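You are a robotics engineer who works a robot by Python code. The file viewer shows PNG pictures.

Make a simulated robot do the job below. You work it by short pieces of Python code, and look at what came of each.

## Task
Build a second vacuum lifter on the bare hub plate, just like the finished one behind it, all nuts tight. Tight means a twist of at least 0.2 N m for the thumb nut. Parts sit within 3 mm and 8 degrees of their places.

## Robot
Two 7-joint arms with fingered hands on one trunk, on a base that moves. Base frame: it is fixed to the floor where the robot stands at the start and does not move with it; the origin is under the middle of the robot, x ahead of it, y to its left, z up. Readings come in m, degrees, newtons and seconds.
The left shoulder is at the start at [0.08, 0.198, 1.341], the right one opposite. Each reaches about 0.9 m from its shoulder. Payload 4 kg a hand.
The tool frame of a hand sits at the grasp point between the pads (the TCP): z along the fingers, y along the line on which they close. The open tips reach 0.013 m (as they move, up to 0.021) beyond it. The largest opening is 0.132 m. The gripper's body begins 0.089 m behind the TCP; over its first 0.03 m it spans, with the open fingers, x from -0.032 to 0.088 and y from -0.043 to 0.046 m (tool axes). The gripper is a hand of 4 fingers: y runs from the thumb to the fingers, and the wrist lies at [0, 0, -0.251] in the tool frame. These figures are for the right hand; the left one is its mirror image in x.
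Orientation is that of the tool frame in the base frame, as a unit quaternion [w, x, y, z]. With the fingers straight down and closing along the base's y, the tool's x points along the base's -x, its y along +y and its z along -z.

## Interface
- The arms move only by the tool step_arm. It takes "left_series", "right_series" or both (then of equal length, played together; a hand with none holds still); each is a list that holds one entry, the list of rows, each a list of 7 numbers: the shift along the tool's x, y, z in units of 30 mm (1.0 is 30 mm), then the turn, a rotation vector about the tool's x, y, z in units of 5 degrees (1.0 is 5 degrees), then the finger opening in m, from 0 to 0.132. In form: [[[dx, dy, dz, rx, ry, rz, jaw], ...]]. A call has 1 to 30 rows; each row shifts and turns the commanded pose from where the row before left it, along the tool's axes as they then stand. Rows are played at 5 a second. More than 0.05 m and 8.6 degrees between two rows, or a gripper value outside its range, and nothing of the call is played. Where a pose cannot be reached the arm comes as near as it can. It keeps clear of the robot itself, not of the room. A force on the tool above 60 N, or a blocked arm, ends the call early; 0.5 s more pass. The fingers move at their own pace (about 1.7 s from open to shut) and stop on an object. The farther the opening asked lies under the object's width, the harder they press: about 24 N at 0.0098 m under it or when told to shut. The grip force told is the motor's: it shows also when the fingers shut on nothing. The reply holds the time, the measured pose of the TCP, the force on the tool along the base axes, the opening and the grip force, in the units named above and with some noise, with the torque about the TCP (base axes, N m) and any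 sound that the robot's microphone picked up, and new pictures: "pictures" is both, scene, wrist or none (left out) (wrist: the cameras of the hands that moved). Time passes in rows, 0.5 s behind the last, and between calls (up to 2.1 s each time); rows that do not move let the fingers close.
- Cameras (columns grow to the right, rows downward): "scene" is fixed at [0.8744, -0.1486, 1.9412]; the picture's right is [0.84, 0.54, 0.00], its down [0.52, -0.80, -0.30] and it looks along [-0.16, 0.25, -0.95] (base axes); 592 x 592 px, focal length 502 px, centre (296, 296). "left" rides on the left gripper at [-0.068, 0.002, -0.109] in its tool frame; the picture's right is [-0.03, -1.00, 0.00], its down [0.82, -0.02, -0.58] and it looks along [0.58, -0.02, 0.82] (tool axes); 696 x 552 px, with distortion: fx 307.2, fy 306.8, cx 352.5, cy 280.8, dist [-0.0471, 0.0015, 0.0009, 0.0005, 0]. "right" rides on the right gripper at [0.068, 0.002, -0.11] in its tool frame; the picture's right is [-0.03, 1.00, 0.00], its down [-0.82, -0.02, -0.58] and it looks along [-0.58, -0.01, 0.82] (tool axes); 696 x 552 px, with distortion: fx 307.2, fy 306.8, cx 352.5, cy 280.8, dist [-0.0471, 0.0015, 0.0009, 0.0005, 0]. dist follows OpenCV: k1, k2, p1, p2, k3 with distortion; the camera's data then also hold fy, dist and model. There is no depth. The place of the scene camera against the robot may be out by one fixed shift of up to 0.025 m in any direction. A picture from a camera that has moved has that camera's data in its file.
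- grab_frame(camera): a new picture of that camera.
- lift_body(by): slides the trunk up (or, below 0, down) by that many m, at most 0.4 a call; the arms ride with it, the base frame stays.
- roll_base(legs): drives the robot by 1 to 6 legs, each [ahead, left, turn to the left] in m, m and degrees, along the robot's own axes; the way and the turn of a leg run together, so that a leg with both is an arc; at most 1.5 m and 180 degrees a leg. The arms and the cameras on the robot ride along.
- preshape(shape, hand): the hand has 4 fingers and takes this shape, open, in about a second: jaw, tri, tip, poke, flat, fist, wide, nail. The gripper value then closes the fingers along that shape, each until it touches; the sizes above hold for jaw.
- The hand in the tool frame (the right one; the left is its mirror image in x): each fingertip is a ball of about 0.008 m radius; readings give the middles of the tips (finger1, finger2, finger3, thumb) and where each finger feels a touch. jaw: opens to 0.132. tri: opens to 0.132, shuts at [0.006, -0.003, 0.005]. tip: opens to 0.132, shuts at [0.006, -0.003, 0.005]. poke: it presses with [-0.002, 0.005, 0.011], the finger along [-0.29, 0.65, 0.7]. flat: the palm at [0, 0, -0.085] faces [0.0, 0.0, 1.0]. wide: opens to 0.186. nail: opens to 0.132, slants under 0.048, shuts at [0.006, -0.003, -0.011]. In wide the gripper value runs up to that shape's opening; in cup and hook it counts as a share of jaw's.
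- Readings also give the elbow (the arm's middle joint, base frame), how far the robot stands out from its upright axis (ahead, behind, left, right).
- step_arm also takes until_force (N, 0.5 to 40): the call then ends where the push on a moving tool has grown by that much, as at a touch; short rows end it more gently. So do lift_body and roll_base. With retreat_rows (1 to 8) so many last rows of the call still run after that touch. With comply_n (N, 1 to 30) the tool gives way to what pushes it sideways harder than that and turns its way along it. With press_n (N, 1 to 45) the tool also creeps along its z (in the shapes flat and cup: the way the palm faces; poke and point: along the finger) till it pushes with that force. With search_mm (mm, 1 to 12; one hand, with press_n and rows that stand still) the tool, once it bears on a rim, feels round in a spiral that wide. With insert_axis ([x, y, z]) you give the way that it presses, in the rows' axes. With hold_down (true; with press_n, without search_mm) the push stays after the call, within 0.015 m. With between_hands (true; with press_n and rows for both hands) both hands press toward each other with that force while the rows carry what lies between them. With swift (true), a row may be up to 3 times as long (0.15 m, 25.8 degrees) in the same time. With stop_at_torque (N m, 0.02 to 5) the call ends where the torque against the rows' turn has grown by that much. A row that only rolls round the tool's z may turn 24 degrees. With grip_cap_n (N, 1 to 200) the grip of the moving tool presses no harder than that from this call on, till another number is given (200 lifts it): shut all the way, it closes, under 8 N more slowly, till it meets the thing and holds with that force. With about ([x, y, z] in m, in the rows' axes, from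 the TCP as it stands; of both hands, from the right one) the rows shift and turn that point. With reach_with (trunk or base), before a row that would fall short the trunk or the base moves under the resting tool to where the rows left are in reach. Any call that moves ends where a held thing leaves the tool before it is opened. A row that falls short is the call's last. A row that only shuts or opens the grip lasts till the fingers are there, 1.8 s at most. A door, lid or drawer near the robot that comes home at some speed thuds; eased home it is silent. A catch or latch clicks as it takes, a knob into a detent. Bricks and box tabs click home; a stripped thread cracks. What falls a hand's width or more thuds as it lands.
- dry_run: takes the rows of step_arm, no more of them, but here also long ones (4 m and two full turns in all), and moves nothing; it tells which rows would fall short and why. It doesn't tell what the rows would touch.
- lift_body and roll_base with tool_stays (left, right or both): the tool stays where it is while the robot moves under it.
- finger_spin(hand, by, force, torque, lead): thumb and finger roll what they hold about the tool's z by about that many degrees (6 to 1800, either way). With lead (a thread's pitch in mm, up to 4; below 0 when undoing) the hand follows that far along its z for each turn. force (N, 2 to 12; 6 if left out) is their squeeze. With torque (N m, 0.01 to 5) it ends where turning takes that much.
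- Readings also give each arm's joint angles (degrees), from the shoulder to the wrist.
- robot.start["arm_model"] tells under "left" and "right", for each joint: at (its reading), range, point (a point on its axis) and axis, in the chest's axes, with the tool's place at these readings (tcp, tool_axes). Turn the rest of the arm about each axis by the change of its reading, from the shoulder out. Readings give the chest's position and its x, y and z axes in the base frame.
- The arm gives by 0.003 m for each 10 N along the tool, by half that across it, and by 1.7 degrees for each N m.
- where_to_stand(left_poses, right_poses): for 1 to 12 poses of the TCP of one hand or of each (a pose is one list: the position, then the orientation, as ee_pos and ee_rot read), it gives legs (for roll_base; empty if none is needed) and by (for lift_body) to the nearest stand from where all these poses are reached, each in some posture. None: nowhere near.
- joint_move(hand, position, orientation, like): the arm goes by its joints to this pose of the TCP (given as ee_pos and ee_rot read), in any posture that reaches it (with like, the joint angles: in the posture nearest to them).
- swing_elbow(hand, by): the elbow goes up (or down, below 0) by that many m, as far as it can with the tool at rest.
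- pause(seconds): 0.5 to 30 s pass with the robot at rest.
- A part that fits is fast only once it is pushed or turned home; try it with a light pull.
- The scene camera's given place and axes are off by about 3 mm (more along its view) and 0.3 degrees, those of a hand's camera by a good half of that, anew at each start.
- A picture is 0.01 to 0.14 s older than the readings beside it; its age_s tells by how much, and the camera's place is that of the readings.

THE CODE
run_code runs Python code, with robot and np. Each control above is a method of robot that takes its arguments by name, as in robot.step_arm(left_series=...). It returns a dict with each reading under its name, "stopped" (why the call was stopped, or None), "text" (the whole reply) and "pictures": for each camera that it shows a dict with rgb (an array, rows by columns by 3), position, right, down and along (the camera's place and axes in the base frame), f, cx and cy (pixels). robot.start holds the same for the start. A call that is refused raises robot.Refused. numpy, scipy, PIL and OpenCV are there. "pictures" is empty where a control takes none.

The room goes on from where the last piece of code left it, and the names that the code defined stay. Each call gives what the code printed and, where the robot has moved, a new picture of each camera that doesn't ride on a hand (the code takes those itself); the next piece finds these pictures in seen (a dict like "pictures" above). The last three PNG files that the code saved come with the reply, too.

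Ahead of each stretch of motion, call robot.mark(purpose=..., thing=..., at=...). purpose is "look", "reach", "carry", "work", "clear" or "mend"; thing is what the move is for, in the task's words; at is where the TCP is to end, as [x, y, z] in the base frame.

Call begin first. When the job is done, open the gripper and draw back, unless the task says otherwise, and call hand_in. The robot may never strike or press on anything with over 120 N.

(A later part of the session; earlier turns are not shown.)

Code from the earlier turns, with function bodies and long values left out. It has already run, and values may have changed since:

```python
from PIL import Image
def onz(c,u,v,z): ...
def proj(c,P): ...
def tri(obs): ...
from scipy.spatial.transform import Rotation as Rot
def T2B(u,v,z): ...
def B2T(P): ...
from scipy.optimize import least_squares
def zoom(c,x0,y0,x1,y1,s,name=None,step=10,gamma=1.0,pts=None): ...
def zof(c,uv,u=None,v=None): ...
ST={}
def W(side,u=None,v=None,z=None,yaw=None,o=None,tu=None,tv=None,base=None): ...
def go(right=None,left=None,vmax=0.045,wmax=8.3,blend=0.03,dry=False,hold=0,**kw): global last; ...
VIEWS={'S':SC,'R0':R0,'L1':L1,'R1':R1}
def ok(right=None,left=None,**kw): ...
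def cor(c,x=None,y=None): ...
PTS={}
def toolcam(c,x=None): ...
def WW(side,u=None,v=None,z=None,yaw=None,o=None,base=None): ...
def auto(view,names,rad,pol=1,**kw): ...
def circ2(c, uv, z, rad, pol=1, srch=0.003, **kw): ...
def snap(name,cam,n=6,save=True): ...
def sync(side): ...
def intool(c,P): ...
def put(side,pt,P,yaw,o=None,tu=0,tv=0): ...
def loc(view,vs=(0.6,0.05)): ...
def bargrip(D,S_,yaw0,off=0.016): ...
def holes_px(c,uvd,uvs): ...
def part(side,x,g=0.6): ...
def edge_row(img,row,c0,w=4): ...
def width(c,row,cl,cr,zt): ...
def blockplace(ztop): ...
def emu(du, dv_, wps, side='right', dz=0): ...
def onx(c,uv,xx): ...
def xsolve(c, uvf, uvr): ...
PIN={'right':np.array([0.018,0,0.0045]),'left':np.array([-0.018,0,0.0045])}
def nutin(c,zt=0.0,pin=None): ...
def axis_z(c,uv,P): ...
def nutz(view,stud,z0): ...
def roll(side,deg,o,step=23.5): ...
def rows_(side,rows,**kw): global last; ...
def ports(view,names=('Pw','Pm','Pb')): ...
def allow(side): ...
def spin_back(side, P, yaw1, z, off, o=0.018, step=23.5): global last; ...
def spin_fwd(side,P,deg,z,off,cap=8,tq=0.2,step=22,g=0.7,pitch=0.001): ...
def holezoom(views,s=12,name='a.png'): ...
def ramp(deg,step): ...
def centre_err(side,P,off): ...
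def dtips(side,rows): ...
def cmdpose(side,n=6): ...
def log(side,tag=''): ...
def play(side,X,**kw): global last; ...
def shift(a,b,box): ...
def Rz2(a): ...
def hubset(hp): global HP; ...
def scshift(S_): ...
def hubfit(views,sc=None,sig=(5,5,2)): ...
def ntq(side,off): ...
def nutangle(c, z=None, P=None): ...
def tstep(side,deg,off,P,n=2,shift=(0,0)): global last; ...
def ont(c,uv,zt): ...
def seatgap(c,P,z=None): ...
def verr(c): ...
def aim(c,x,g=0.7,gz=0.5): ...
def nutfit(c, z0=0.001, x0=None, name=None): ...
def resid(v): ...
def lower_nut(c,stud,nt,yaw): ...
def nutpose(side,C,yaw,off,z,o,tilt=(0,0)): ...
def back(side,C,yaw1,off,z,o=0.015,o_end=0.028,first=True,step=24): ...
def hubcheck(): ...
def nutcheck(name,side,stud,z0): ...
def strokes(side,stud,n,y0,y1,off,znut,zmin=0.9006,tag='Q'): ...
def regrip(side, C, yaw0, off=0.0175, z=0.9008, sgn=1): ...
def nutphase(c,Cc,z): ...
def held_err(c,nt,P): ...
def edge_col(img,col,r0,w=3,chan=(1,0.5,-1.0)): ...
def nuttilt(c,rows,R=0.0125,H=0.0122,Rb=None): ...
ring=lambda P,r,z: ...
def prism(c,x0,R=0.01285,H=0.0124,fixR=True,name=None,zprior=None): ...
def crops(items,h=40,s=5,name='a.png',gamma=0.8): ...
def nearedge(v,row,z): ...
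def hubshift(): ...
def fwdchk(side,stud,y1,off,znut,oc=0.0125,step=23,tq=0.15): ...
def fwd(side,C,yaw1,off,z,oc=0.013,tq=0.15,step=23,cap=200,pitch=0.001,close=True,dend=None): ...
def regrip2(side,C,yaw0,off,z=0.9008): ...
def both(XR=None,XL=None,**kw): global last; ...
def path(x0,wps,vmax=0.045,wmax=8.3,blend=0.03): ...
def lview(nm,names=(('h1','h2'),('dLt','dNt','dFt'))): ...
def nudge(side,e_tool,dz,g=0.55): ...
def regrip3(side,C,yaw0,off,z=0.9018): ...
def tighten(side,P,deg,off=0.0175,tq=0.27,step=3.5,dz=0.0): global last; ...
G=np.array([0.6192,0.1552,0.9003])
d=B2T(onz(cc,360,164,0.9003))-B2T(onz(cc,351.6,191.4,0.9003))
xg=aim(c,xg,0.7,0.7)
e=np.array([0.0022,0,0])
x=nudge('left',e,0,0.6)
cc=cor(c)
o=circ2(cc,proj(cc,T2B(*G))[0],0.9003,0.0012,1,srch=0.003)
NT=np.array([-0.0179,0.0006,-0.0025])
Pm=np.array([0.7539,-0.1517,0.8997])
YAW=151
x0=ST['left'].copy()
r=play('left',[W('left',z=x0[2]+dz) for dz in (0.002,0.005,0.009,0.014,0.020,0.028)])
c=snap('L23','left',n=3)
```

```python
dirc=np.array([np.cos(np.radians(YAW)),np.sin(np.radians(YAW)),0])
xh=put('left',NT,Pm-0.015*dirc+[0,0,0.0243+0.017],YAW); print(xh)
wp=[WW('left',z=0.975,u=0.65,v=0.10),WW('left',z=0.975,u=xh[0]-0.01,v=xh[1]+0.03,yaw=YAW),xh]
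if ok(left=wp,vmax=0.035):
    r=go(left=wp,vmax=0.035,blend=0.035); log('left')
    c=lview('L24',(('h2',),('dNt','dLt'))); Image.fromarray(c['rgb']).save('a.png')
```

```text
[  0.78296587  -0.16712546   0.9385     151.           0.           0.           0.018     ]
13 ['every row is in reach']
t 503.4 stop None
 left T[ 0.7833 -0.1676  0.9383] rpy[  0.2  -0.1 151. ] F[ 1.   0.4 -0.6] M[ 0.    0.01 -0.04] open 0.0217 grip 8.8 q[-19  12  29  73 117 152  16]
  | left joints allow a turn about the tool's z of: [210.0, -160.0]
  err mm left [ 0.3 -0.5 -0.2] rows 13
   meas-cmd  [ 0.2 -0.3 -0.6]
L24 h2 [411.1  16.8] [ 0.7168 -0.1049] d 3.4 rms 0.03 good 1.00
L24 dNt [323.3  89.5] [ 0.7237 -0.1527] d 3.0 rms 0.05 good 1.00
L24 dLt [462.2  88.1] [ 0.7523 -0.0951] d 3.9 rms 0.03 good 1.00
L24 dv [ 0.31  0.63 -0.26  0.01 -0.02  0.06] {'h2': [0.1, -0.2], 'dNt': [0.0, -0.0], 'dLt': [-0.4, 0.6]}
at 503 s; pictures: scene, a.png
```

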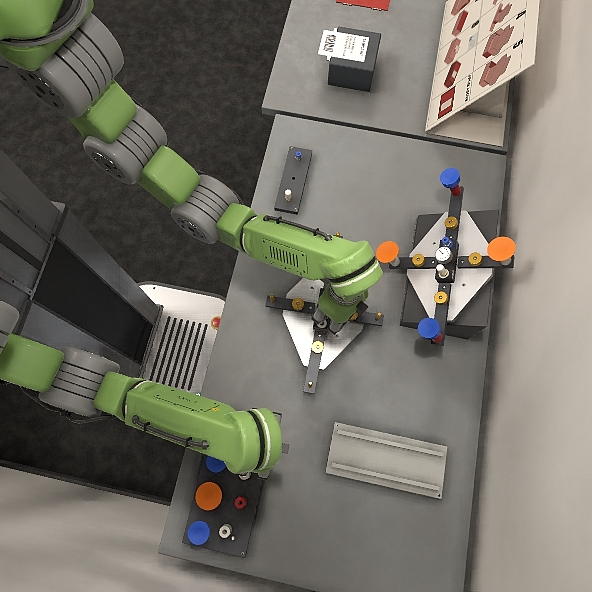

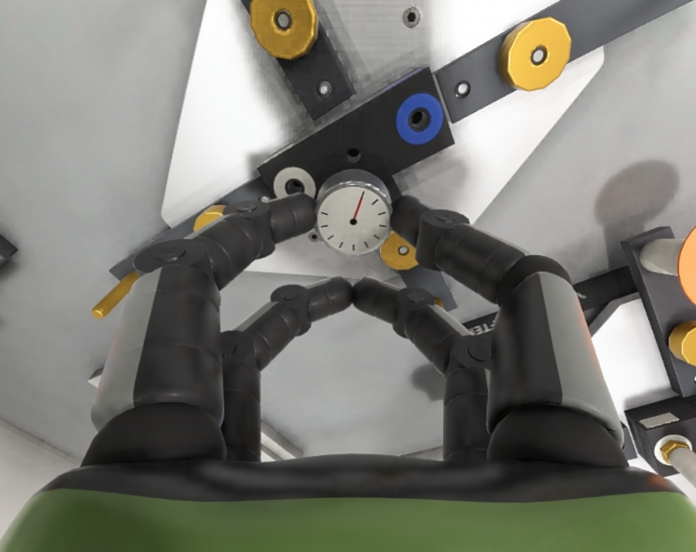

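```python
def blob(g,uv,r=3.5):
    for it in range(3):
        y,x=np.mgrid[int(uv[1])-6:int(uv[1])+8,int(uv[0])-6:int(uv[0])+8]; m=np.hypot(x-uv[0],y-uv[1])<r
        p=g[y,x]; w=np.clip(np.percentile(p[m],85)-p,0,None)**2*m; uv=np.array([(w*x).sum(),(w*y).sum()])/w.sum()
    return uv
def dialpts(c,ctr):
    g=c['rgb'].astype(float)[...,0]; c0=blob(g,np.array(ctr,float),5)
    T=np.array([(363,195),(375,202),(382,214),(382.5,226.5),(377,238),(366.5,245.5),(354,248),(341,245.5),(330.5,238),(324,227),(324.5,214)],float)-[353.4,222.4]
    return np.array([c0]+[blob(g,c0+t,4.2) for t in T])
D0=dialpts(VIEWS['L22'],(353.4,222.4)); tc=toolcam(VIEWS['L22'])
M0=np.array([onz(tc,u_,v_,-0.0025) for u_,v_ in D0]); NT0=M0[0].copy(); M0-=NT0
def dialpose(c,ctr=(353,221.5)):
    D=dialpts(c,ctr); f=lambda x:(proj(tc,Rot.from_rotvec(np.radians(x[3:])).apply(M0)+NT0+x[:3]/1000)-D).ravel()
    s=least_squares(f,np.zeros(6)); tip=Rot.from_rotvec(np.radians(s.x[3:])).apply([0,0,0.032])+NT0+s.x[:3]/1000
    print('dial',s.x.round(2),'rms %.2f'%s.fun.std(),'tip',(tip*1000).round(1)); return tip
print(NT0); dialpose(VIEWS['L23']); tip=dialpose(VIEWS['L24'])
c=VIEWS['L24']; cc=cor(c)
om=circ2(cc,proj(cc,T2B(*Pm))[0],0.8997,0.0034,1,srch=0.002); print('Pm',om)
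ob=circ2(cc,proj(cc,T2B(0.7539,-0.1193,0.8997))[0],0.8997,0.0049,1,chan=(0,0,1)); print('Pb',ob)
ow=circ2(cc,proj(cc,T2B(0.7535,-0.1848,0.8997))[0],0.8997,0.0049,1,chan=(0,0,1),arc=(60,260)); print('Pw',ow)
zoom(c,270,85,450,270,5,'a.png',gamma=0.6,pts=[om[0],ob[0],ow[0]])
```

```text
[-0.01789183  0.00065543 -0.0025    ]
dial [ 0.03  0.4   0.89 -0.11  0.2   0.03] rms 0.04 tip [-17.7   1.1  30.4]
dial [-0.19  0.2   0.48  0.64 -1.06 -0.14] rms 0.15 tip [-18.7   0.5  30. ]
Pm (array([353.03626558, 151.14815437]), array([ 0.7522243 , -0.15151702]), np.float64(0.00250087227266153), np.float64(0.08266813822052502), np.float64(0.6875))
Pb (array([419.08023856, 119.34922569]), array([ 0.7535125 , -0.11925249]), np.float64(0.00496554399146673), np.float64(0.001680548554406757), np.float64(1.0))
Pw (array([294.15816171, 187.95054105]), array([ 0.7542404 , -0.18559515]), np.float64(0.004862309156718796), np.float64(0.017277828439707897), np.float64(1.0))
at 503 s; pictures: a.png
```

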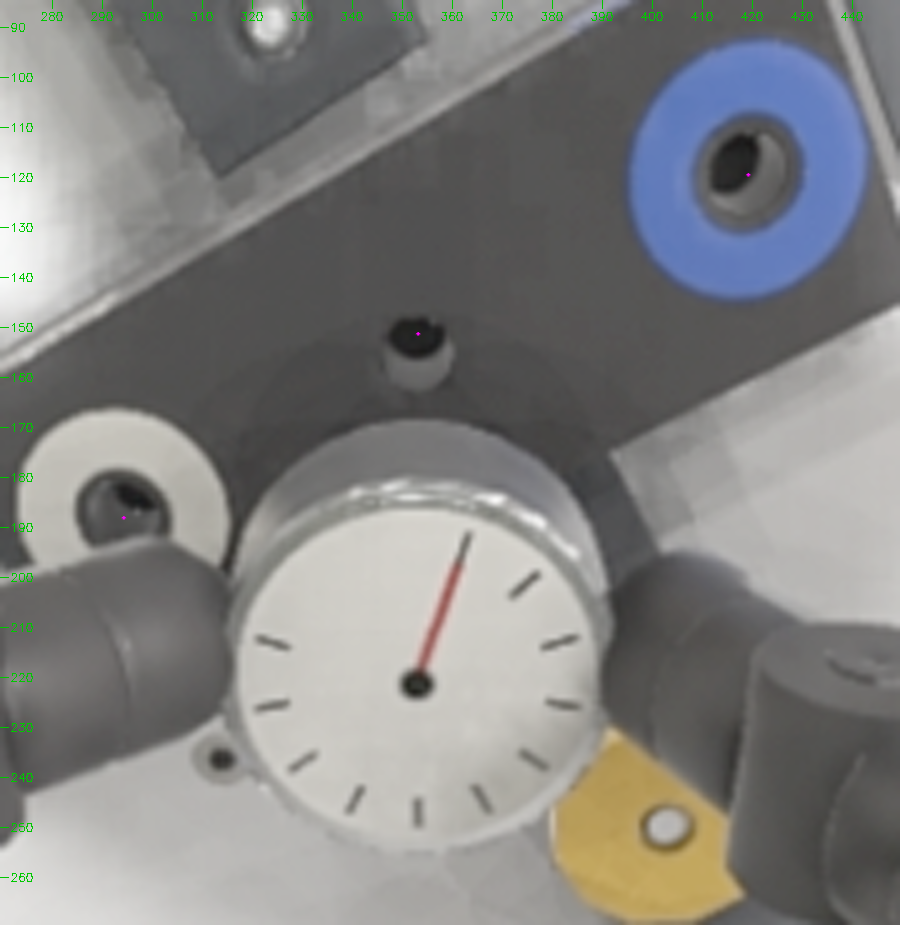

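```python
print(B2T(onz(cc,353.3,155.4,0.8997)))
PTS['Pb']=np.r_[ob[1],0.8997]; PTS['Pw']=np.r_[ow[1],0.8997]; Pm=(PTS['Pb']+PTS['Pw'])/2; PTS['Pm']=Pm; print(Pm)
TIP=np.array([-0.0183,0.0007,0.030])
x=put('left',TIP,Pm+[0,0,0.0060],YAW); x=aim(c,x,0.5,0.5)
r=play('left',path(ST['left'],[x],vmax=0.006)); log('left')
def lview2(nm,hs=('h2',),ds=('dNt','dLt'),ps=('Pb',),side='left'):
    c=snap(nm,side,n=4,save=False)
    auto(nm,hs,0.0017,sig=0.25); auto(nm,ds,0.0019,-1,sig=0.5,srch=0.0015); ports(nm,ps); loc(nm,vs=(1.0,0.1)); Image.fromarray(c['rgb']).save('a.png'); return c
c=lview2('L25'); print('port in tool',(intool(c,Pm)*1000).round(1)); dialpose(c)
```

```text
[ 0.75400501 -0.15228149  0.8997    ]
[ 0.75387645 -0.15242382  0.8997    ]
   view-cmd [ 0.6 -0.2 -0. ]
t 504.7 stop None
 left T[ 0.7698 -0.1621  0.9368] rpy[  0.2   0.  151. ] F[ 0.4 -0.1 -0.3] M[-0.02  0.01  0.02] open 0.0217 grip 9.4 q[-19   9  32  75 115 154  15]
  | left joints allow a turn about the tool's z of: [210.0, -160.0]
   meas-cmd  [-0.4 -0.3  1.1]
L25 h2 [409.1  55.4] [ 0.7163 -0.1049] d 3.3 rms 0.02 good 1.00
L25 dNt [324.2 124. ] [ 0.7231 -0.1531] d 3.8 rms 0.05 good 1.00
L25 dLt [458.2 122.8] [ 0.7521 -0.095 ] d 4.0 rms 0.03 good 1.00
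L25 Pb [416.4 154.7] [ 0.7527 -0.1195] d 9.9 rms 0.00 good 1.00
L25 dv [ 0.7   0.31  0.77 -0.01  0.    0.04] {'h2': [0.1, -0.1], 'dNt': [0.3, 0.1], 'dLt': [-0.5, 0.5], 'Pb': [-0.0, -0.0]}
port in tool [-18.5   0.7  36.7]
dial [-0.18  0.2   0.5   0.57 -1.01 -0.12] rms 0.15 tip [-18.6   0.5  30. ]
at 505 s; pictures: scene, a.png
```

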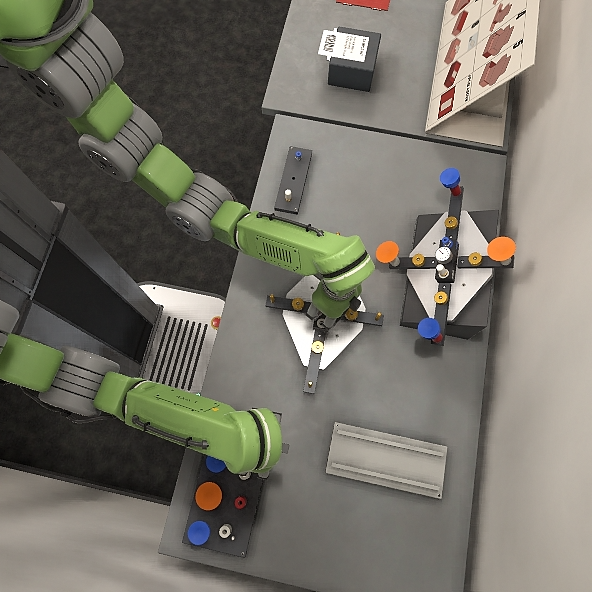

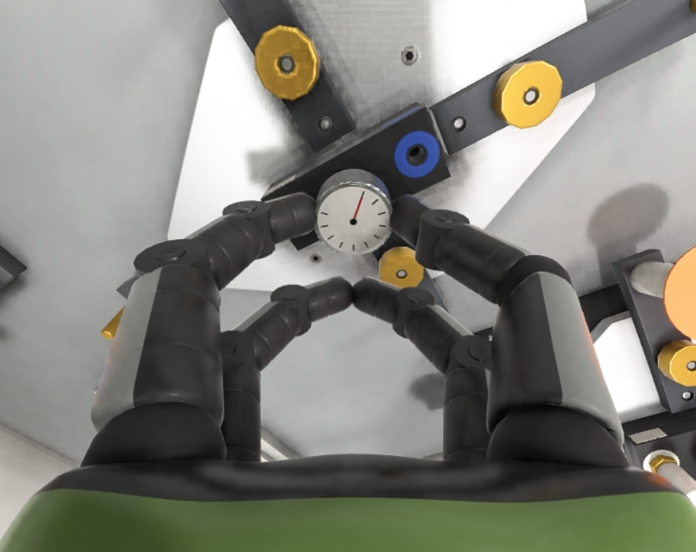

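```python
x=ST['left'].copy(); X=[W('left',z=x[2]-0.002*i) for i in range(1,9)]
r=play('left',X,until_force=3.0); print(r.get('left_touch'))
c=lview2('L26'); print('port in tool',(intool(c,Pm)*1000).round(1)); dialpose(c)
```

```text
t 506.7 stop stopped in row 8 (left hand): the force on the tool changed by as much as was asked; the commanded pose now lies on the row's line, as far along as the tool got
 left T[ 0.77   -0.1609  0.9236] rpy[  0.2  -0.1 151. ] F[-1.2  1.2  0.6] M[ 0.02  0.02 -0.05] open 0.0219 grip 9.6 q[-19  10  28  76 118 150  18]
  | left joints allow a turn about the tool's z of: [210.0, -160.0] | heard: snap | stopped in row 8 (left hand): the force on the tool changed by as much as was asked; the commanded pose now lies on the row's line, as far along as the tool got
[[-0.0188, 0.0164, 0.0048], None, None, [-0.0186, -0.0151, 0.0064]]
L26 h2 [413.1  55.4] [ 0.7167 -0.1046] d 3.4 rms 0.03 good 1.00
L26 dNt [321.8 129.4] [ 0.7236 -0.1526] d 3.6 rms 0.03 good 0.98
L26 dLt [465.6 128.1] [ 0.7524 -0.0948] d 4.0 rms 0.03 good 1.00
L26 Pb [421.4 164. ] [ 0.7536 -0.1193] d 9.9 rms 0.00 good 1.00
L26 dv [ 0.25 -0.3   1.01 -0.02  0.    0.05] {'h2': [0.2, 0.0], 'dNt': [-0.3, 0.7], 'dLt': [0.1, 1.1], 'Pb': [-0.2, -0.5]}
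port in tool [-18.1   1.   22.6]
dial [-0.35  0.09  0.6   0.12 -0.18 -0.15] rms 0.11 tip [-18.3   0.7  30.1]
at 507 s; pictures: scene, a.png
```

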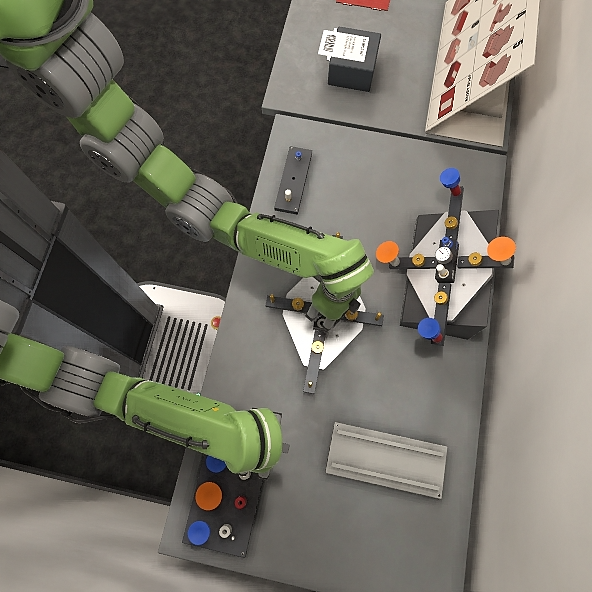

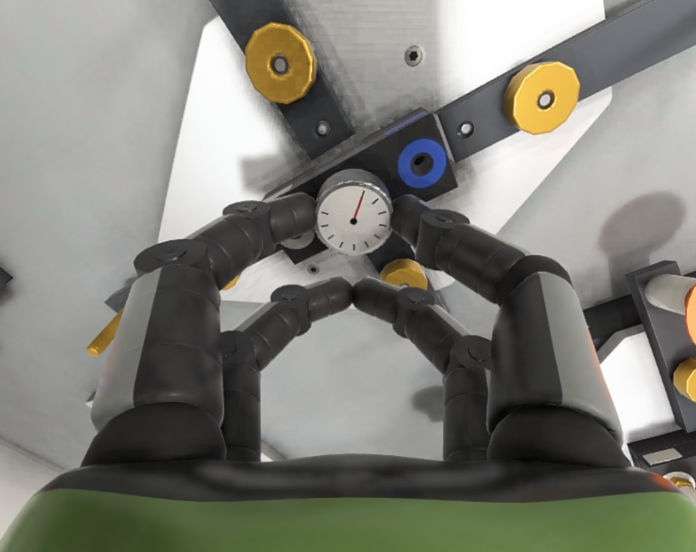

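```python
robot.mark(purpose='work',thing='gauge (light pull to try it)',at=T2B(*(ST['left'][:3]+[0,0,0.002])).tolist())
x=ST['left'].copy(); X=[W('left',z=x[2]+0.001*i) for i in (1,2,3,3,3)]
r=play('left',X,until_force=4.5); print(r.get('left_touch'))
c=snap('L27','left',n=4); auto('L27',['h2'],0.0017,sig=0.25); auto('L27',['dNt','dLt'],0.0019,-1,sig=0.5,srch=0.0015); loc('L27',vs=(1,0.1)); cc=cor(c)
ob=circ2(cc,proj(cc,T2B(*PTS['Pb']))[0],0.8997,0.0049,1,chan=(0,0,1)); print(ob,zof(cc,ob[0],*PTS['Pb'][:2])); print('port in tool',(intool(c,Pm)*1000).round(1)); dialpose(c)
```

```text
t 508.2 stop None
 left T[ 0.7699 -0.1606  0.926 ] rpy[  0.2   0.  151. ] F[ 0.1  0.3 -1.8] M[-0.01 -0.04 -0.01] open 0.0219 grip 9.6 q[-18   9  29  76 118 151  17]
  | left joints allow a turn about the tool's z of: [210.0, -160.0]
[[-0.0184, 0.0155, 0.005], None, None, [-0.0172, -0.015, 0.0055]]
L27 h2 [411.5  54.4] [ 0.7162 -0.1038] d 3.4 rms 0.05 good 1.00
L27 dNt [321.1 126.7] [ 0.7227 -0.1517] d 3.9 rms 0.10 good 1.00
L27 dLt [463.4 126.2] [ 0.7519 -0.094 ] d 4.0 rms 0.03 good 1.00
L27 dv [-0.21  1.2   0.57 -0.02 -0.   -0.01] {'h2': [0.0, -0.2], 'dNt': [0.4, 0.6], 'dLt': [-0.6, 0.3]}
(array([421.61939746, 163.33944109]), array([ 0.75533704, -0.11879381]), np.float64(0.0050194529060060495), np.float64(0.003118102214412586), np.float64(1.0)) [ 0.7535 -0.1192  0.9053]
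port in tool [-18.7   1.4  26.2]
dial [-0.43  0.12  0.09  0.97 -2.15 -0.4 ] rms 0.25 tip [-19.5   0.2  29.6]
at 508 s; pictures: scene, L27.png
```

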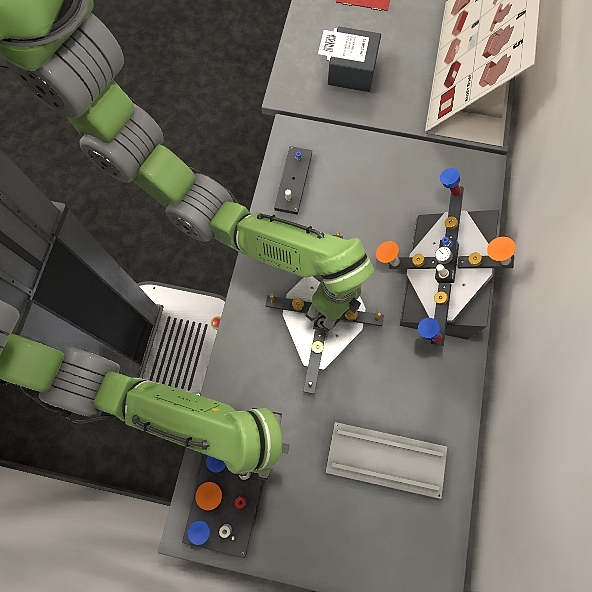

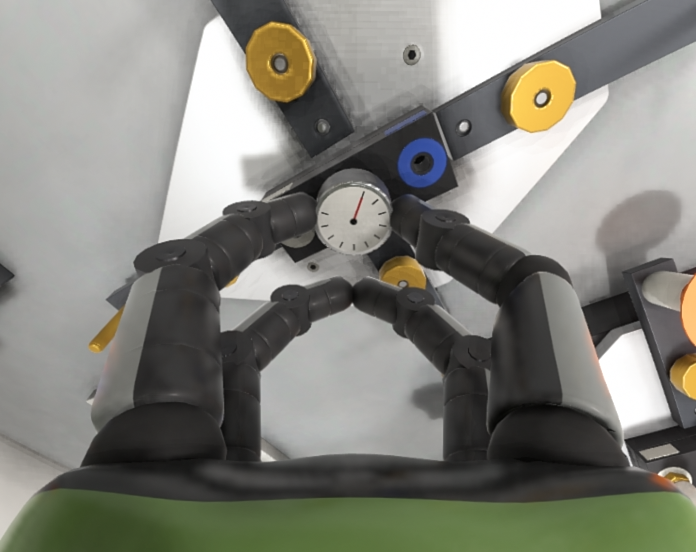

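```python
robot.mark(purpose='work',thing='ejector block: set back and press home on its dowels',at=T2B(*(ST['left'][:3]-[0,0,0.004])).tolist())
X=[W('left',z=ST['left'][2]-0.001*i) for i in (1,2,3,4,5,6)]
r=play('left',X,until_force=5.0); print(r.get('left_touch'))
c=snap('L28','left',n=4); auto('L28',['h2'],0.0017,sig=0.25); auto('L28',['dNt','dLt'],0.0019,-1,sig=0.5,srch=0.0015); loc('L28',vs=(1,0.1)); cc=cor(c)
ob=circ2(cc,proj(cc,T2B(*PTS['Pb']))[0],0.8997,0.0049,1,chan=(0,0,1)); print(ob,zof(cc,ob[0],*PTS['Pb'][:2])); print('port in tool',(intool(c,Pm)*1000).round(1)); dialpose(c)
```

```text
t 510.1 stop stopped in row 6 (left hand): the force on the tool changed by as much as was asked; the commanded pose now lies on the row's line, as far along as the tool got
 left T[ 0.7707 -0.1608  0.9239] rpy[  0.2  -0.1 151. ] F[-1.2 -0.6  0.7] M[ 0.01 -0.01  0.02] open 0.0219 grip 9.5 q[-18  10  28  76 118 150  18]
  | left joints allow a turn about the tool's z of: [210.0, -160.0] | stopped in row 6 (left hand): the force on the tool changed by as much as was asked; the commanded pose now lies on the row's line, as far along as the tool got
[[-0.0188, 0.0161, 0.0056], None, None, [-0.0181, -0.0144, 0.0059]]
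L28 h2 [412.7  56. ] [ 0.7166 -0.105 ] d 3.3 rms 0.03 good 1.00
L28 dNt [321.3 129.5] [ 0.7232 -0.153 ] d 3.6 rms 0.07 good 1.00
L28 dLt [465.1 128.6] [ 0.7523 -0.0952] d 4.1 rms 0.03 good 1.00
L28 dv [ 0.59  0.44  0.19 -0.    0.01  0.01] {'h2': [0.0, -0.1], 'dNt': [0.3, 0.3], 'dLt': [-0.4, 0.3]}
(array([421.24296074, 164.21473194]), array([ 0.75418038, -0.11918273]), np.float64(0.004927176753926136), np.float64(0.0029049223945194595), np.float64(1.0)) [ 0.7535 -0.1193  0.9017]
port in tool [-18.    1.1  23.8]
dial [-0.29  0.16  0.51  0.42 -0.66 -0.18] rms 0.15 tip [-18.5   0.6  30. ]
at 510 s; pictures: scene, L28.png
```

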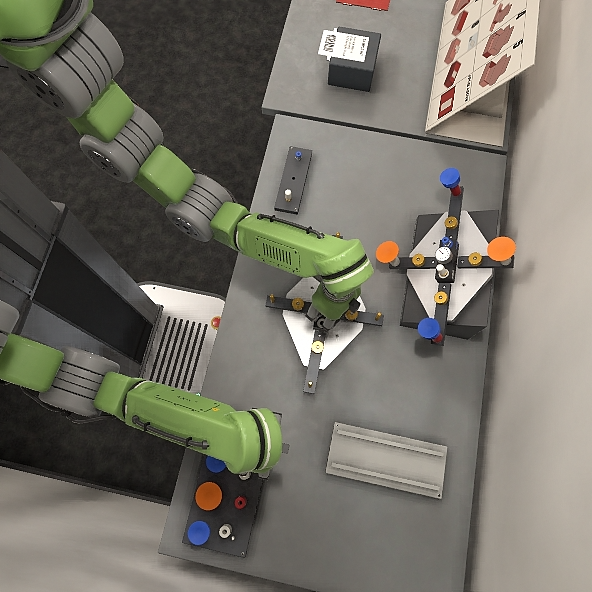

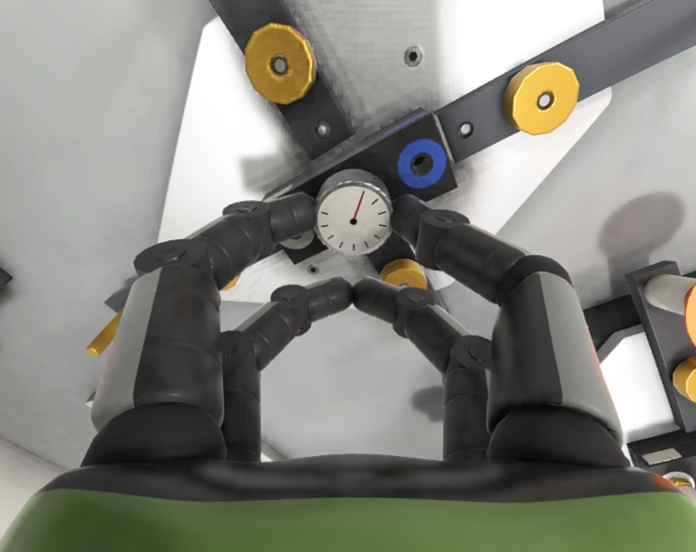

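```python
xp=put('left',np.array([-0.018,0,0]),[Pm[0],Pm[1],0.9155],181,0.039); xp[:2]-=np.array([0.0003,-0.0002])
x0=W('left',o=0.039)
X=[x0]+path(x0,[xp],vmax=0.004,wmax=8)
r=play('left',X); log('left')
X=[W('left',z=xp[2]-0.0015*i) for i in range(1,11)]
r=play('left',X,until_force=20); print(r.get('left_touch'),r['left_fingertips'])
c=snap('L29','left',n=4)
```

```text
t 512.9 stop None
 left T[ 0.7715 -0.1521  0.9165] rpy[   0.1   -0.2 -178.8] F[ 0.8 -0.2 -0.1] M[-0.01 -0.04 -0.04] open 0.0403 grip 0.1 q[-18  12  22  80 118 150  46]
  | left joints allow a turn about the tool's z of: [240.0, -130.0]
   meas-cmd  [-0.6  0.1  0. ]
t 515.6 stop stopped in row 10 (left hand): the force on the tool changed by as much as was asked; the commanded pose now lies on the row's line, as far along as the tool got
 left T[ 0.7744 -0.1533  0.9127] rpy[   0.2   -0.4 -179. ] F[1.3 0.4 3.6] M[-0.1   0.04  0.06] open 0.0375 grip 0.0 q[-18  13  20  79 120 149  48]
  | left joints allow a turn about the tool's z of: [240.0, -130.0] | stopped in row 10 (left hand): the force on the tool changed by as much as was asked; the commanded pose now lies on the row's line, as far along as the tool got
[[-0.0168, 0.0271, 0.0158], None, None, None] [[-0.0179, 0.0267, 0.0056], [0.0174, 0.0271, 0.0045], [0.0179, -0.0267, 0.0046], [-0.018, -0.0277, 0.005]]
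at 516 s; pictures: scene, L29.png
```

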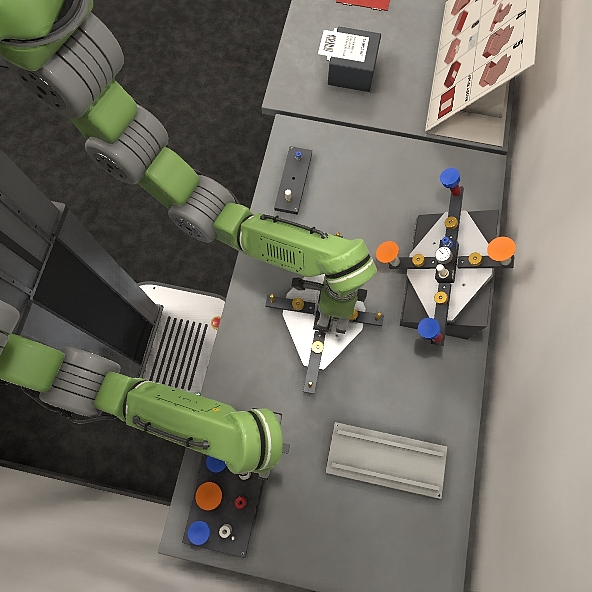

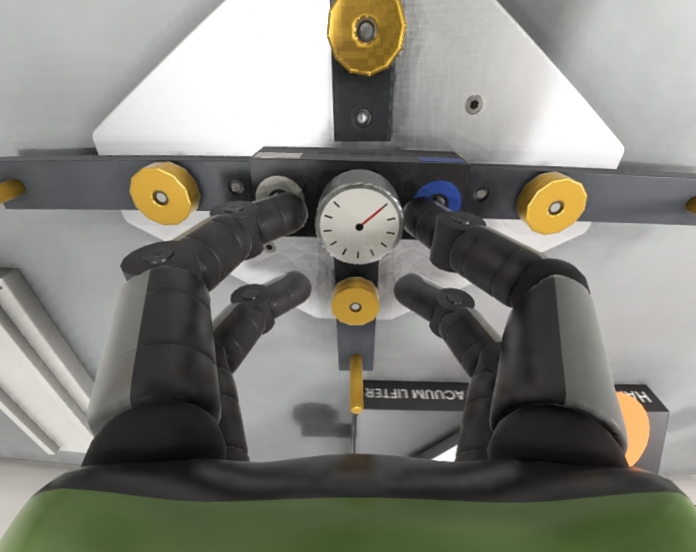

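```python
Bf=PTS['Bf']; hov=put('left',PIN['left'],Bf+[0,0,0.018],269,0.026)
robot.mark(purpose='reach',thing='blue push-in fitting',at=T2B(*put('left',PIN['left'],Bf+[0,0,-0.006],269)[:3]).tolist())
x0=WW('left',z=0.917,o=0.043); x1=WW('left',z=0.935,base=x0)
XL=[x0,x1]+path(x1,[WW('left',z=0.962,base=x1,o=0.04),WW('left',z=0.962,base=hov),hov],blend=0.035,vmax=0.04)
both(None,XL,dry=True)
r=both(None,XL); log('left'); c=snap('L30','left'); hubshift()
```

```text
16 ['every row is in reach']
t 520.0 stop None
 left T[0.6201 0.2287 0.9184] rpy[  0.1   0.1 -90.9] F[-0.3  0.4  0.1] M[-0.02  0.01  0.01] open 0.0268 grip 0.1 q[ 41 -11  40  87 113 156  71]
  | left joints allow a turn about the tool's z of: [270.0, -100.0]
   meas-cmd  [-0.5  0.2 -0. ]
   pins shift px [0.24, 0.12, 9.0, 0.78]
at 520 s; pictures: scene, L30.png
```

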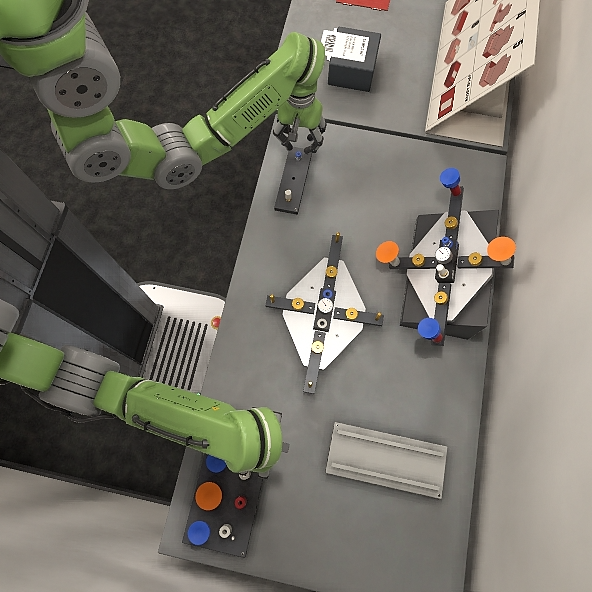

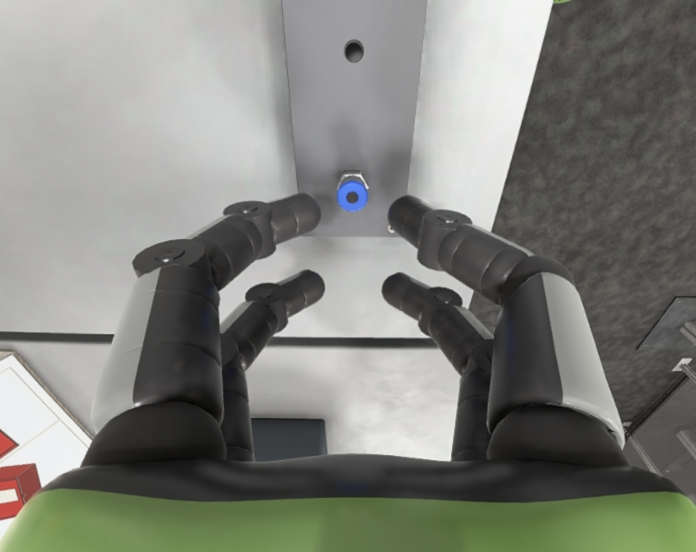

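```python
obs=[]
for v in ('L20','L21','L22','L23','L30'):
    cc=cor(VIEWS[v]); o=circ2(cc,proj(cc,T2B(*Bf))[0],0.8954,0.0027,1,srch=0.003,chan=(0,0,1)); obs.append((cc,o[0])); print(v,o[0].round(1),o[1].round(4))
Pp,res=tri(obs); print(B2T(Pp).round(4),res)
c=VIEWS['L30']; zB=B2T(Pp)[2]; Bf=B2T(onz(cc,*o[0],zB)); print(Bf,(intool(c,Bf)*1000).round(1))
xg=put('left',np.array([-0.0183,0.0002,-0.0025]),Bf,269,0.024); xg=aim(c,xg,0.7,0.7)
r=play('left',path(ST['left'],[xg],vmax=0.008)); log('left')
c=snap('L31','left'); cc=cor(c)
o=circ2(cc,proj(cc,T2B(*Bf))[0],zB,0.0027,1,srch=0.003,chan=(0,0,1)); print(o[:2],'in tool',(intool(c,np.r_[o[1],zB])*1000).round(1))
zoom(c,300,170,410,260,8,'a.png',gamma=0.8)
```

```text
L20 [465.5 128.9] [0.6196 0.2105]
L21 [490.2 155.4] [0.6194 0.2093]
L22 [492.3 150.4] [0.6194 0.2098]
L23 [470.1 136.7] [0.62   0.2095]
L30 [351.8 197.2] [0.6204 0.2098]
[0.6204 0.2104 0.8932] [array([-1.2,  1. ]), array([ 1.4, -0.4]), array([-0. ,  0.2]), array([ 0.6, -1.1]), array([-0. , -0.4])]
[0.62038405 0.2105754  0.89320479] [-17.9   1.3  24.7]
   view-cmd [-0.5  0.2 -0. ]
t 521.5 stop None
 left T[0.62   0.2281 0.8905] rpy[  0.1   0.1 -90.9] F[ 0.  -0.5 -0.7] M[ 0.01 -0.   -0.02] open 0.0255 grip 0.1 q[ 41  -8  31  89 120 148  78]
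  | left joints allow a turn about the tool's z of: [270.0, -100.0]
   meas-cmd  [-0.6 -0.1 -0.2]
(array([354.38895882, 220.62421609]), array([0.62020427, 0.20993839])) in tool [-18.7   0.3  -2.7]
at 522 s; pictures: scene, L31.png, a.png
```

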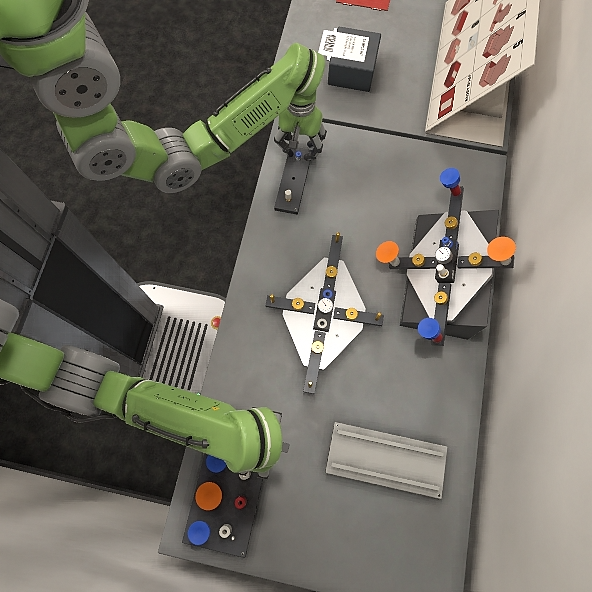

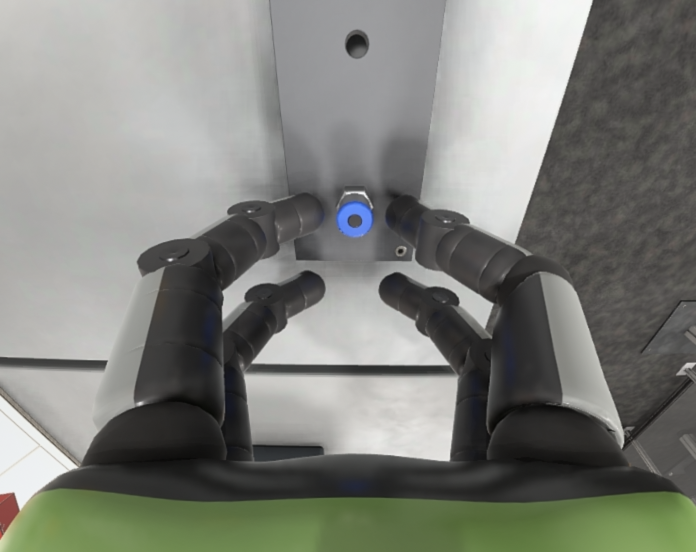

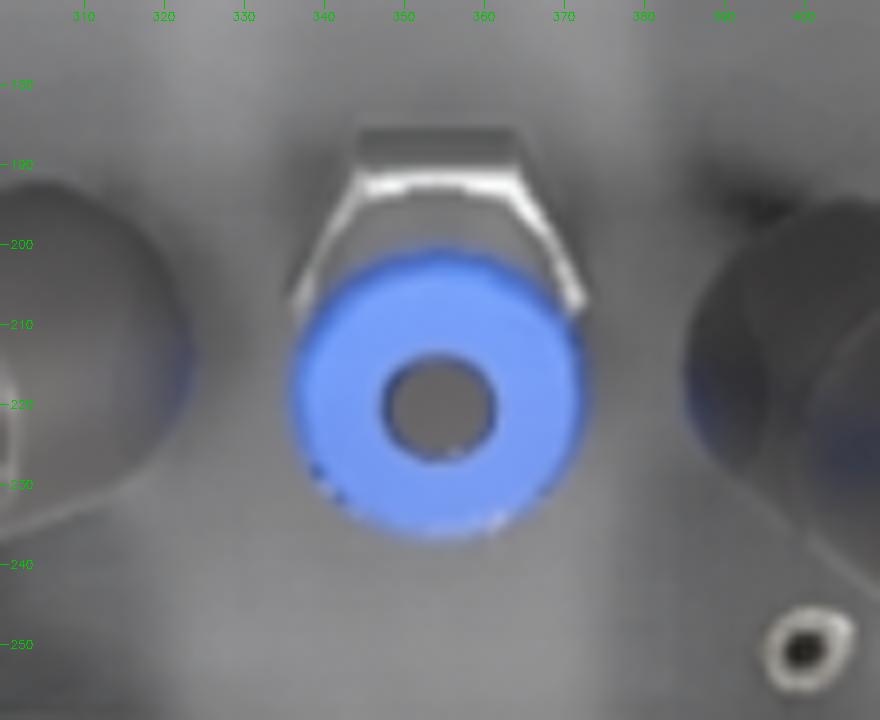

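```python
obs=[]
for v,uv in (('L30',(354,51)),('L31',(357,44))):
    cc=cor(VIEWS[v]); oh=circ2(cc,uv,0.876,0.0034,1,srch=0.002); print(v,oh); obs.append((cc,oh[0]))
c=VIEWS['L31']; cc=cor(c)
hx=B2T(onz(cc,354.2,185.5,0.876)); print(hx, (intool(c,hx)*1000).round(1), (intool(c,np.r_[oh[1],0.876])*1000).round(1))
print((intool(c,B2T(onz(cc,344.3,185.5,0.876)))-intool(c,B2T(onz(cc,364,185.5,0.876))))*1000)
for z in (0.8932,0.8945,0.8957): print(z,(intool(c,B2T(onz(cc,*o[0],z)))*1000).round(1))
```

```text
L30 (array([353.82278774,  51.12137508]), array([0.62004259, 0.15462154]), np.float64(0.0039151250349582865), np.float64(0.06355648326233487), np.float64(1.0))
L31 (array([356.75321406,  44.08497665]), array([0.62013041, 0.15377479]), np.float64(0.003985354529561712), np.float64(0.04094756765090409), np.float64(1.0))
[0.62034437 0.20192192 0.876     ] [-26.7   0.5  14.5] [-74.9   1.1  14.5]
[0.22293741 8.18108555 0.02719342]
0.8932 [-18.7   0.3  -2.7]
0.8945 [-19.3   0.3  -4. ]
0.8957 [-19.9   0.4  -5.2]
at 522 s; pictures: none, as the robot has not moved
```

```python
zB=0.8952
x=nudge('left',np.array([-0.0014,0.0002,0]),0.0018,0.65); x[6]=0.020
r=play('left',[x]); c=snap('L32','left',n=3,save=False); cc=cor(c)
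o=circ2(cc,proj(cc,T2B(0.6202,0.2095,zB))[0],zB,0.0027,1,srch=0.003,chan=(0,0,1)); e=intool(c,np.r_[o[1],zB]); print(o[:2],'in tool',(e*1000).round(1))
if abs(e[0]+0.0183)<0.001:
    r=play('left',[W('left',o=0.0)]*2); print(r['left_fingertips'],r.get('left_touch'))
    c=snap('L33','left'); cc=cor(c)
    o=circ2(cc,proj(cc,T2B(0.6202,0.2095,zB))[0],zB,0.0027,1,srch=0.003,chan=(0,0,1)); NT=intool(c,np.r_[o[1],zB]); print(o[:2],'in tool',(NT*1000).round(1))
    zoom(c,300,170,410,260,8,'a.png',gamma=0.8)
```

```text
t 522.2 stop None
 left T[0.6216 0.2282 0.8923] rpy[  0.1   0.1 -90.9] F[ 0.7 -0.3 -0.3] M[ 0.04 -0.01  0.04] open 0.0224 grip 2.5 q[ 41  -8  32  89 120 148  77]
  | left joints allow a turn about the tool's z of: [270.0, -100.0]
(array([354.99039333, 220.50657475]), array([0.62038871, 0.20885568])) in tool [-19.1   0.1  -3.5]
t 523.1 stop None
 left T[0.6216 0.2282 0.8921] rpy[  0.1   0.1 -90.9] F[ 0.   0.3 -0.2] M[ 0.03 -0.02 -0.01] open 0.0149 grip 23.7 q[ 41  -8  32  89 120 148  77]
  | left joints allow a turn about the tool's z of: [270.0, -100.0]
[[-0.0173, 0.0097, 0.0026], [0.0178, 0.0055, -0.0007], [0.0186, -0.005, 0.0002], [-0.0188, -0.0115, 0.0029]] [[-0.0187, 0.006, 0.0034], None, None, [-0.0191, -0.0069, 0.0035]]
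(array([356.55256469, 220.0603717 ]), array([0.61980608, 0.20860719])) in tool [-19.4  -0.5  -3.7]
at 523 s; pictures: scene, L33.png, a.png
```

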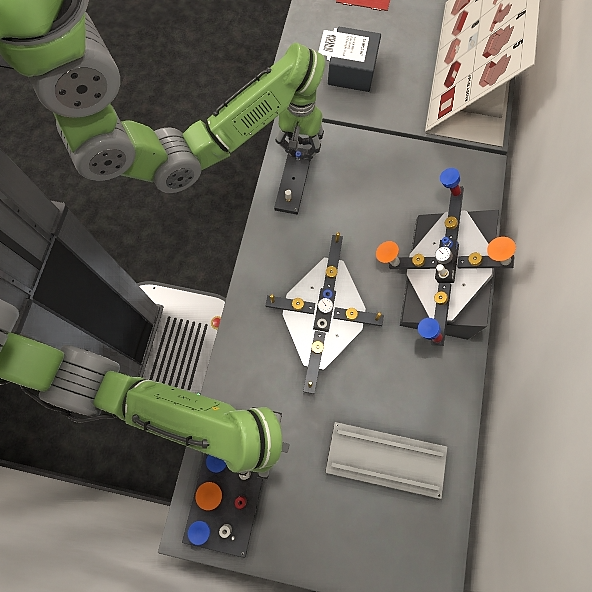

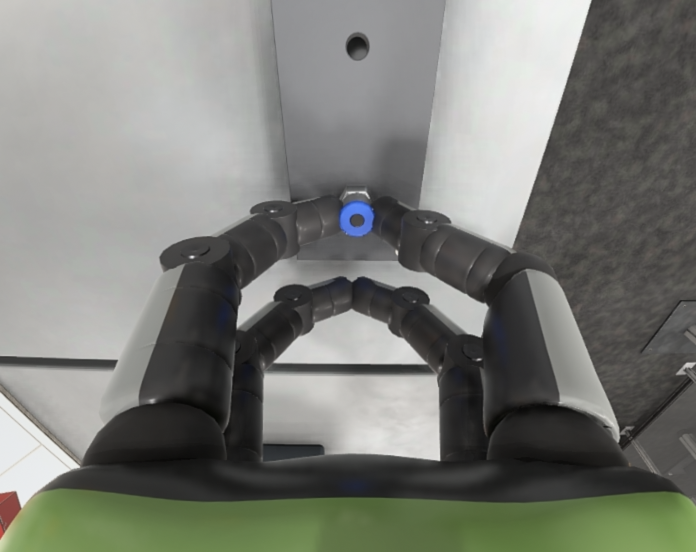

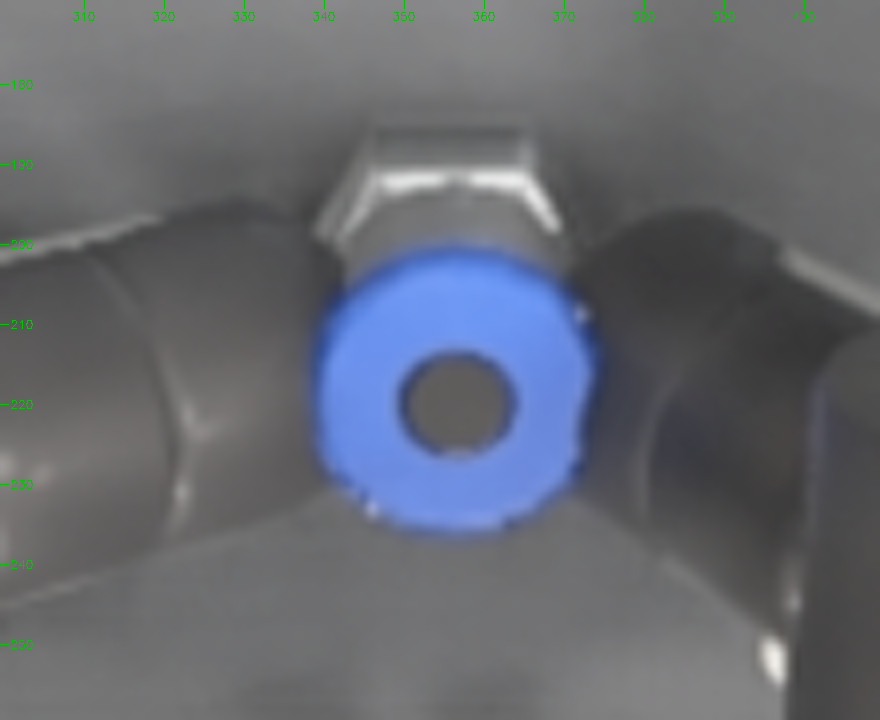

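```python
Pb=PTS['Pb']; YAW=270; TIP=np.array([-0.0193,-0.0003,0.0235])
robot.mark(purpose='carry',thing='blue fitting to the blue port',at=T2B(*put('left',NT,Pb+[0,0,0.0192],YAW)[:3]).tolist())
x0=ST['left'].copy()
XL=[W('left',z=x0[2]+dz) for dz in (0.002,0.006,0.012,0.022)]
xh=put('left',TIP,Pb+[0,0.011,0.008],YAW)
XL+=path(XL[-1],[WW('left',z=0.972,u=0.635,v=0.19),WW('left',z=0.972,u=xh[0]-0.005,v=xh[1]+0.012,yaw=YAW),xh],vmax=0.035,blend=0.03)
both(None,XL,dry=True); r=both(None,XL); log('left')
c=snap('L34','left'); cc=cor(c)
zoom(c,280,110,430,260,6,'a.png',gamma=0.8,pts=proj(cc,np.array([T2B(*Pb)])))
```

```text
18 ['every row is in reach']
t 527.8 stop None
 left T[ 0.754  -0.0901  0.9313] rpy[ -0.1  -0.3 -90.1] F[-0.1 -0.2  0.1] M[-0.   -0.03  0.01] open 0.0148 grip 24.5 q[-10   0  37  79 113 156 123]
  | left joints allow a turn about the tool's z of: [320.0, -50.0]
   meas-cmd  [-0.3 -1.2 -0.7]
at 528 s; pictures: scene, L34.png, a.png
```

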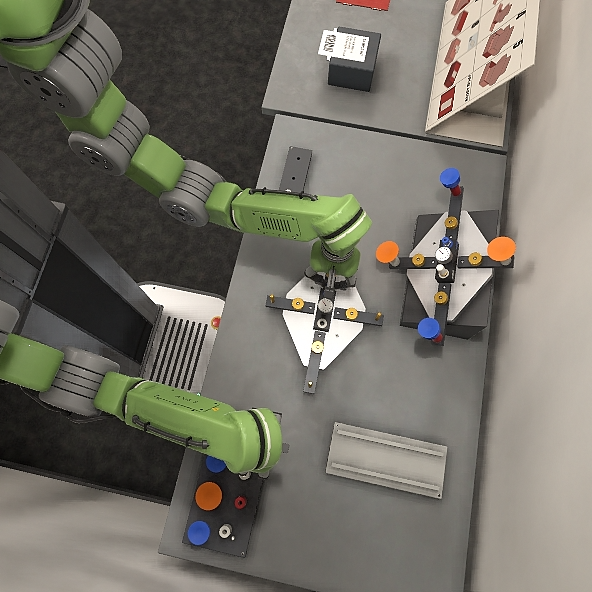

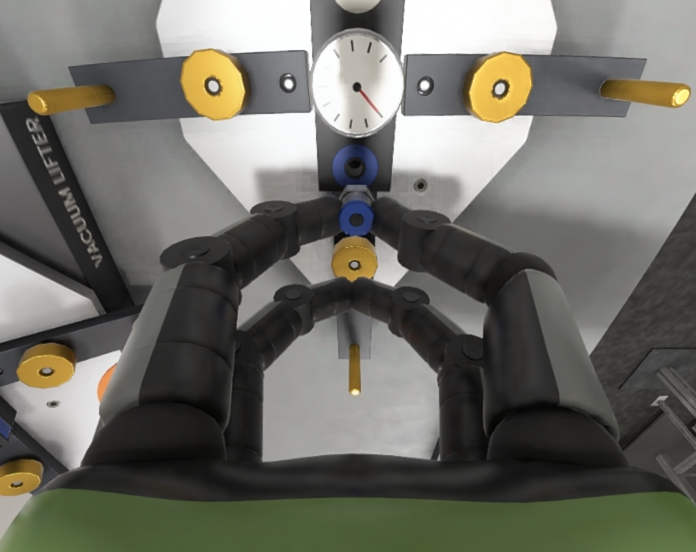

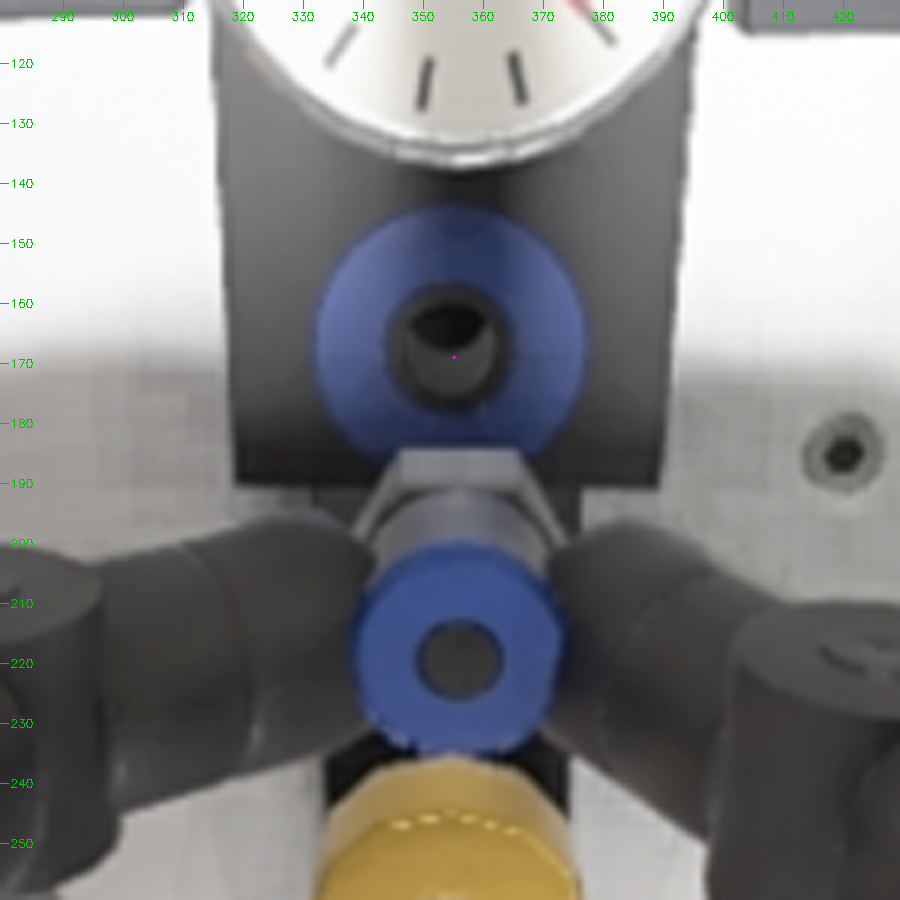

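```python
v='L34'; auto(v,['h2'],0.0017,sig=0.25); auto(v,['dNt','dFt'],0.0019,-1,sig=0.4,srch=0.0015); loc(v,vs=(1.0,0.1)); cc=cor(c)
ob=circ2(cc,proj(cc,T2B(*Pb))[0],0.8997,0.0049,1,chan=(-1,0,1),srch=0.002); print(ob); Pb=np.r_[ob[1],0.8997]; PTS['Pb']=Pb
og=circ2(cc,(357,87),0.9242,0.0012,1,srch=0.002); print(og); PTS['Gc']=np.r_[og[1],0.9242]
tc=toolcam(c); zt=-0.0037; zb=zt+0.0192
top=onz(tc,356.0,219.4,zt); bot=onz(tc,356.15,184.3,zb)+[0.0071,0,0]; print(top*1000,bot*1000, onz(tc,356.55,220.06,zt)*1000,(onz(tc,356,185.5,zb)+[0.0071,0,0])*1000)
TIP=bot+(bot-top)*8/19.2; print('tip',TIP*1000,'port',(intool(c,Pb)*1000).round(1))
```

```text
L34 h2 [420.2 185.4] [ 0.7172 -0.1052] d 3.3 rms 0.02 good 1.00
L34 dNt [424.2  85. ] [ 0.724  -0.1529] d 3.9 rms 0.06 good 1.00
L34 dFt [288.3  83.7] [ 0.7837 -0.1518] d 3.7 rms 0.03 good 1.00
L34 dv [-0.22  0.51 -0.37 -0.03 -0.02  0.03] {'h2': [0.0, 0.2], 'dNt': [-0.2, -0.1], 'dFt': [0.1, -0.2]}
(array([354.51421112, 167.77164791]), array([ 0.75401841, -0.11934135]), np.float64(0.004882722103619018), np.float64(0.0033282862943071964), np.float64(1.0))
(array([356.5581887 ,  86.69539274]), array([ 0.75460885, -0.15262269]), np.float64(0.001381731136431393), np.float64(0.01829438777669961), np.float64(1.0))
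[-19.69191995  -0.27123016  -3.7       ] [-19.832724    -0.28973912  15.5       ] [-19.42649762  -0.48906521  -3.7       ] [-19.32159669  -0.24406253  15.5       ]
tip [-19.89139236  -0.29745118  23.5       ] port [-29.3   0.4  31.5]
at 528 s; pictures: none, as the robot has not moved
```

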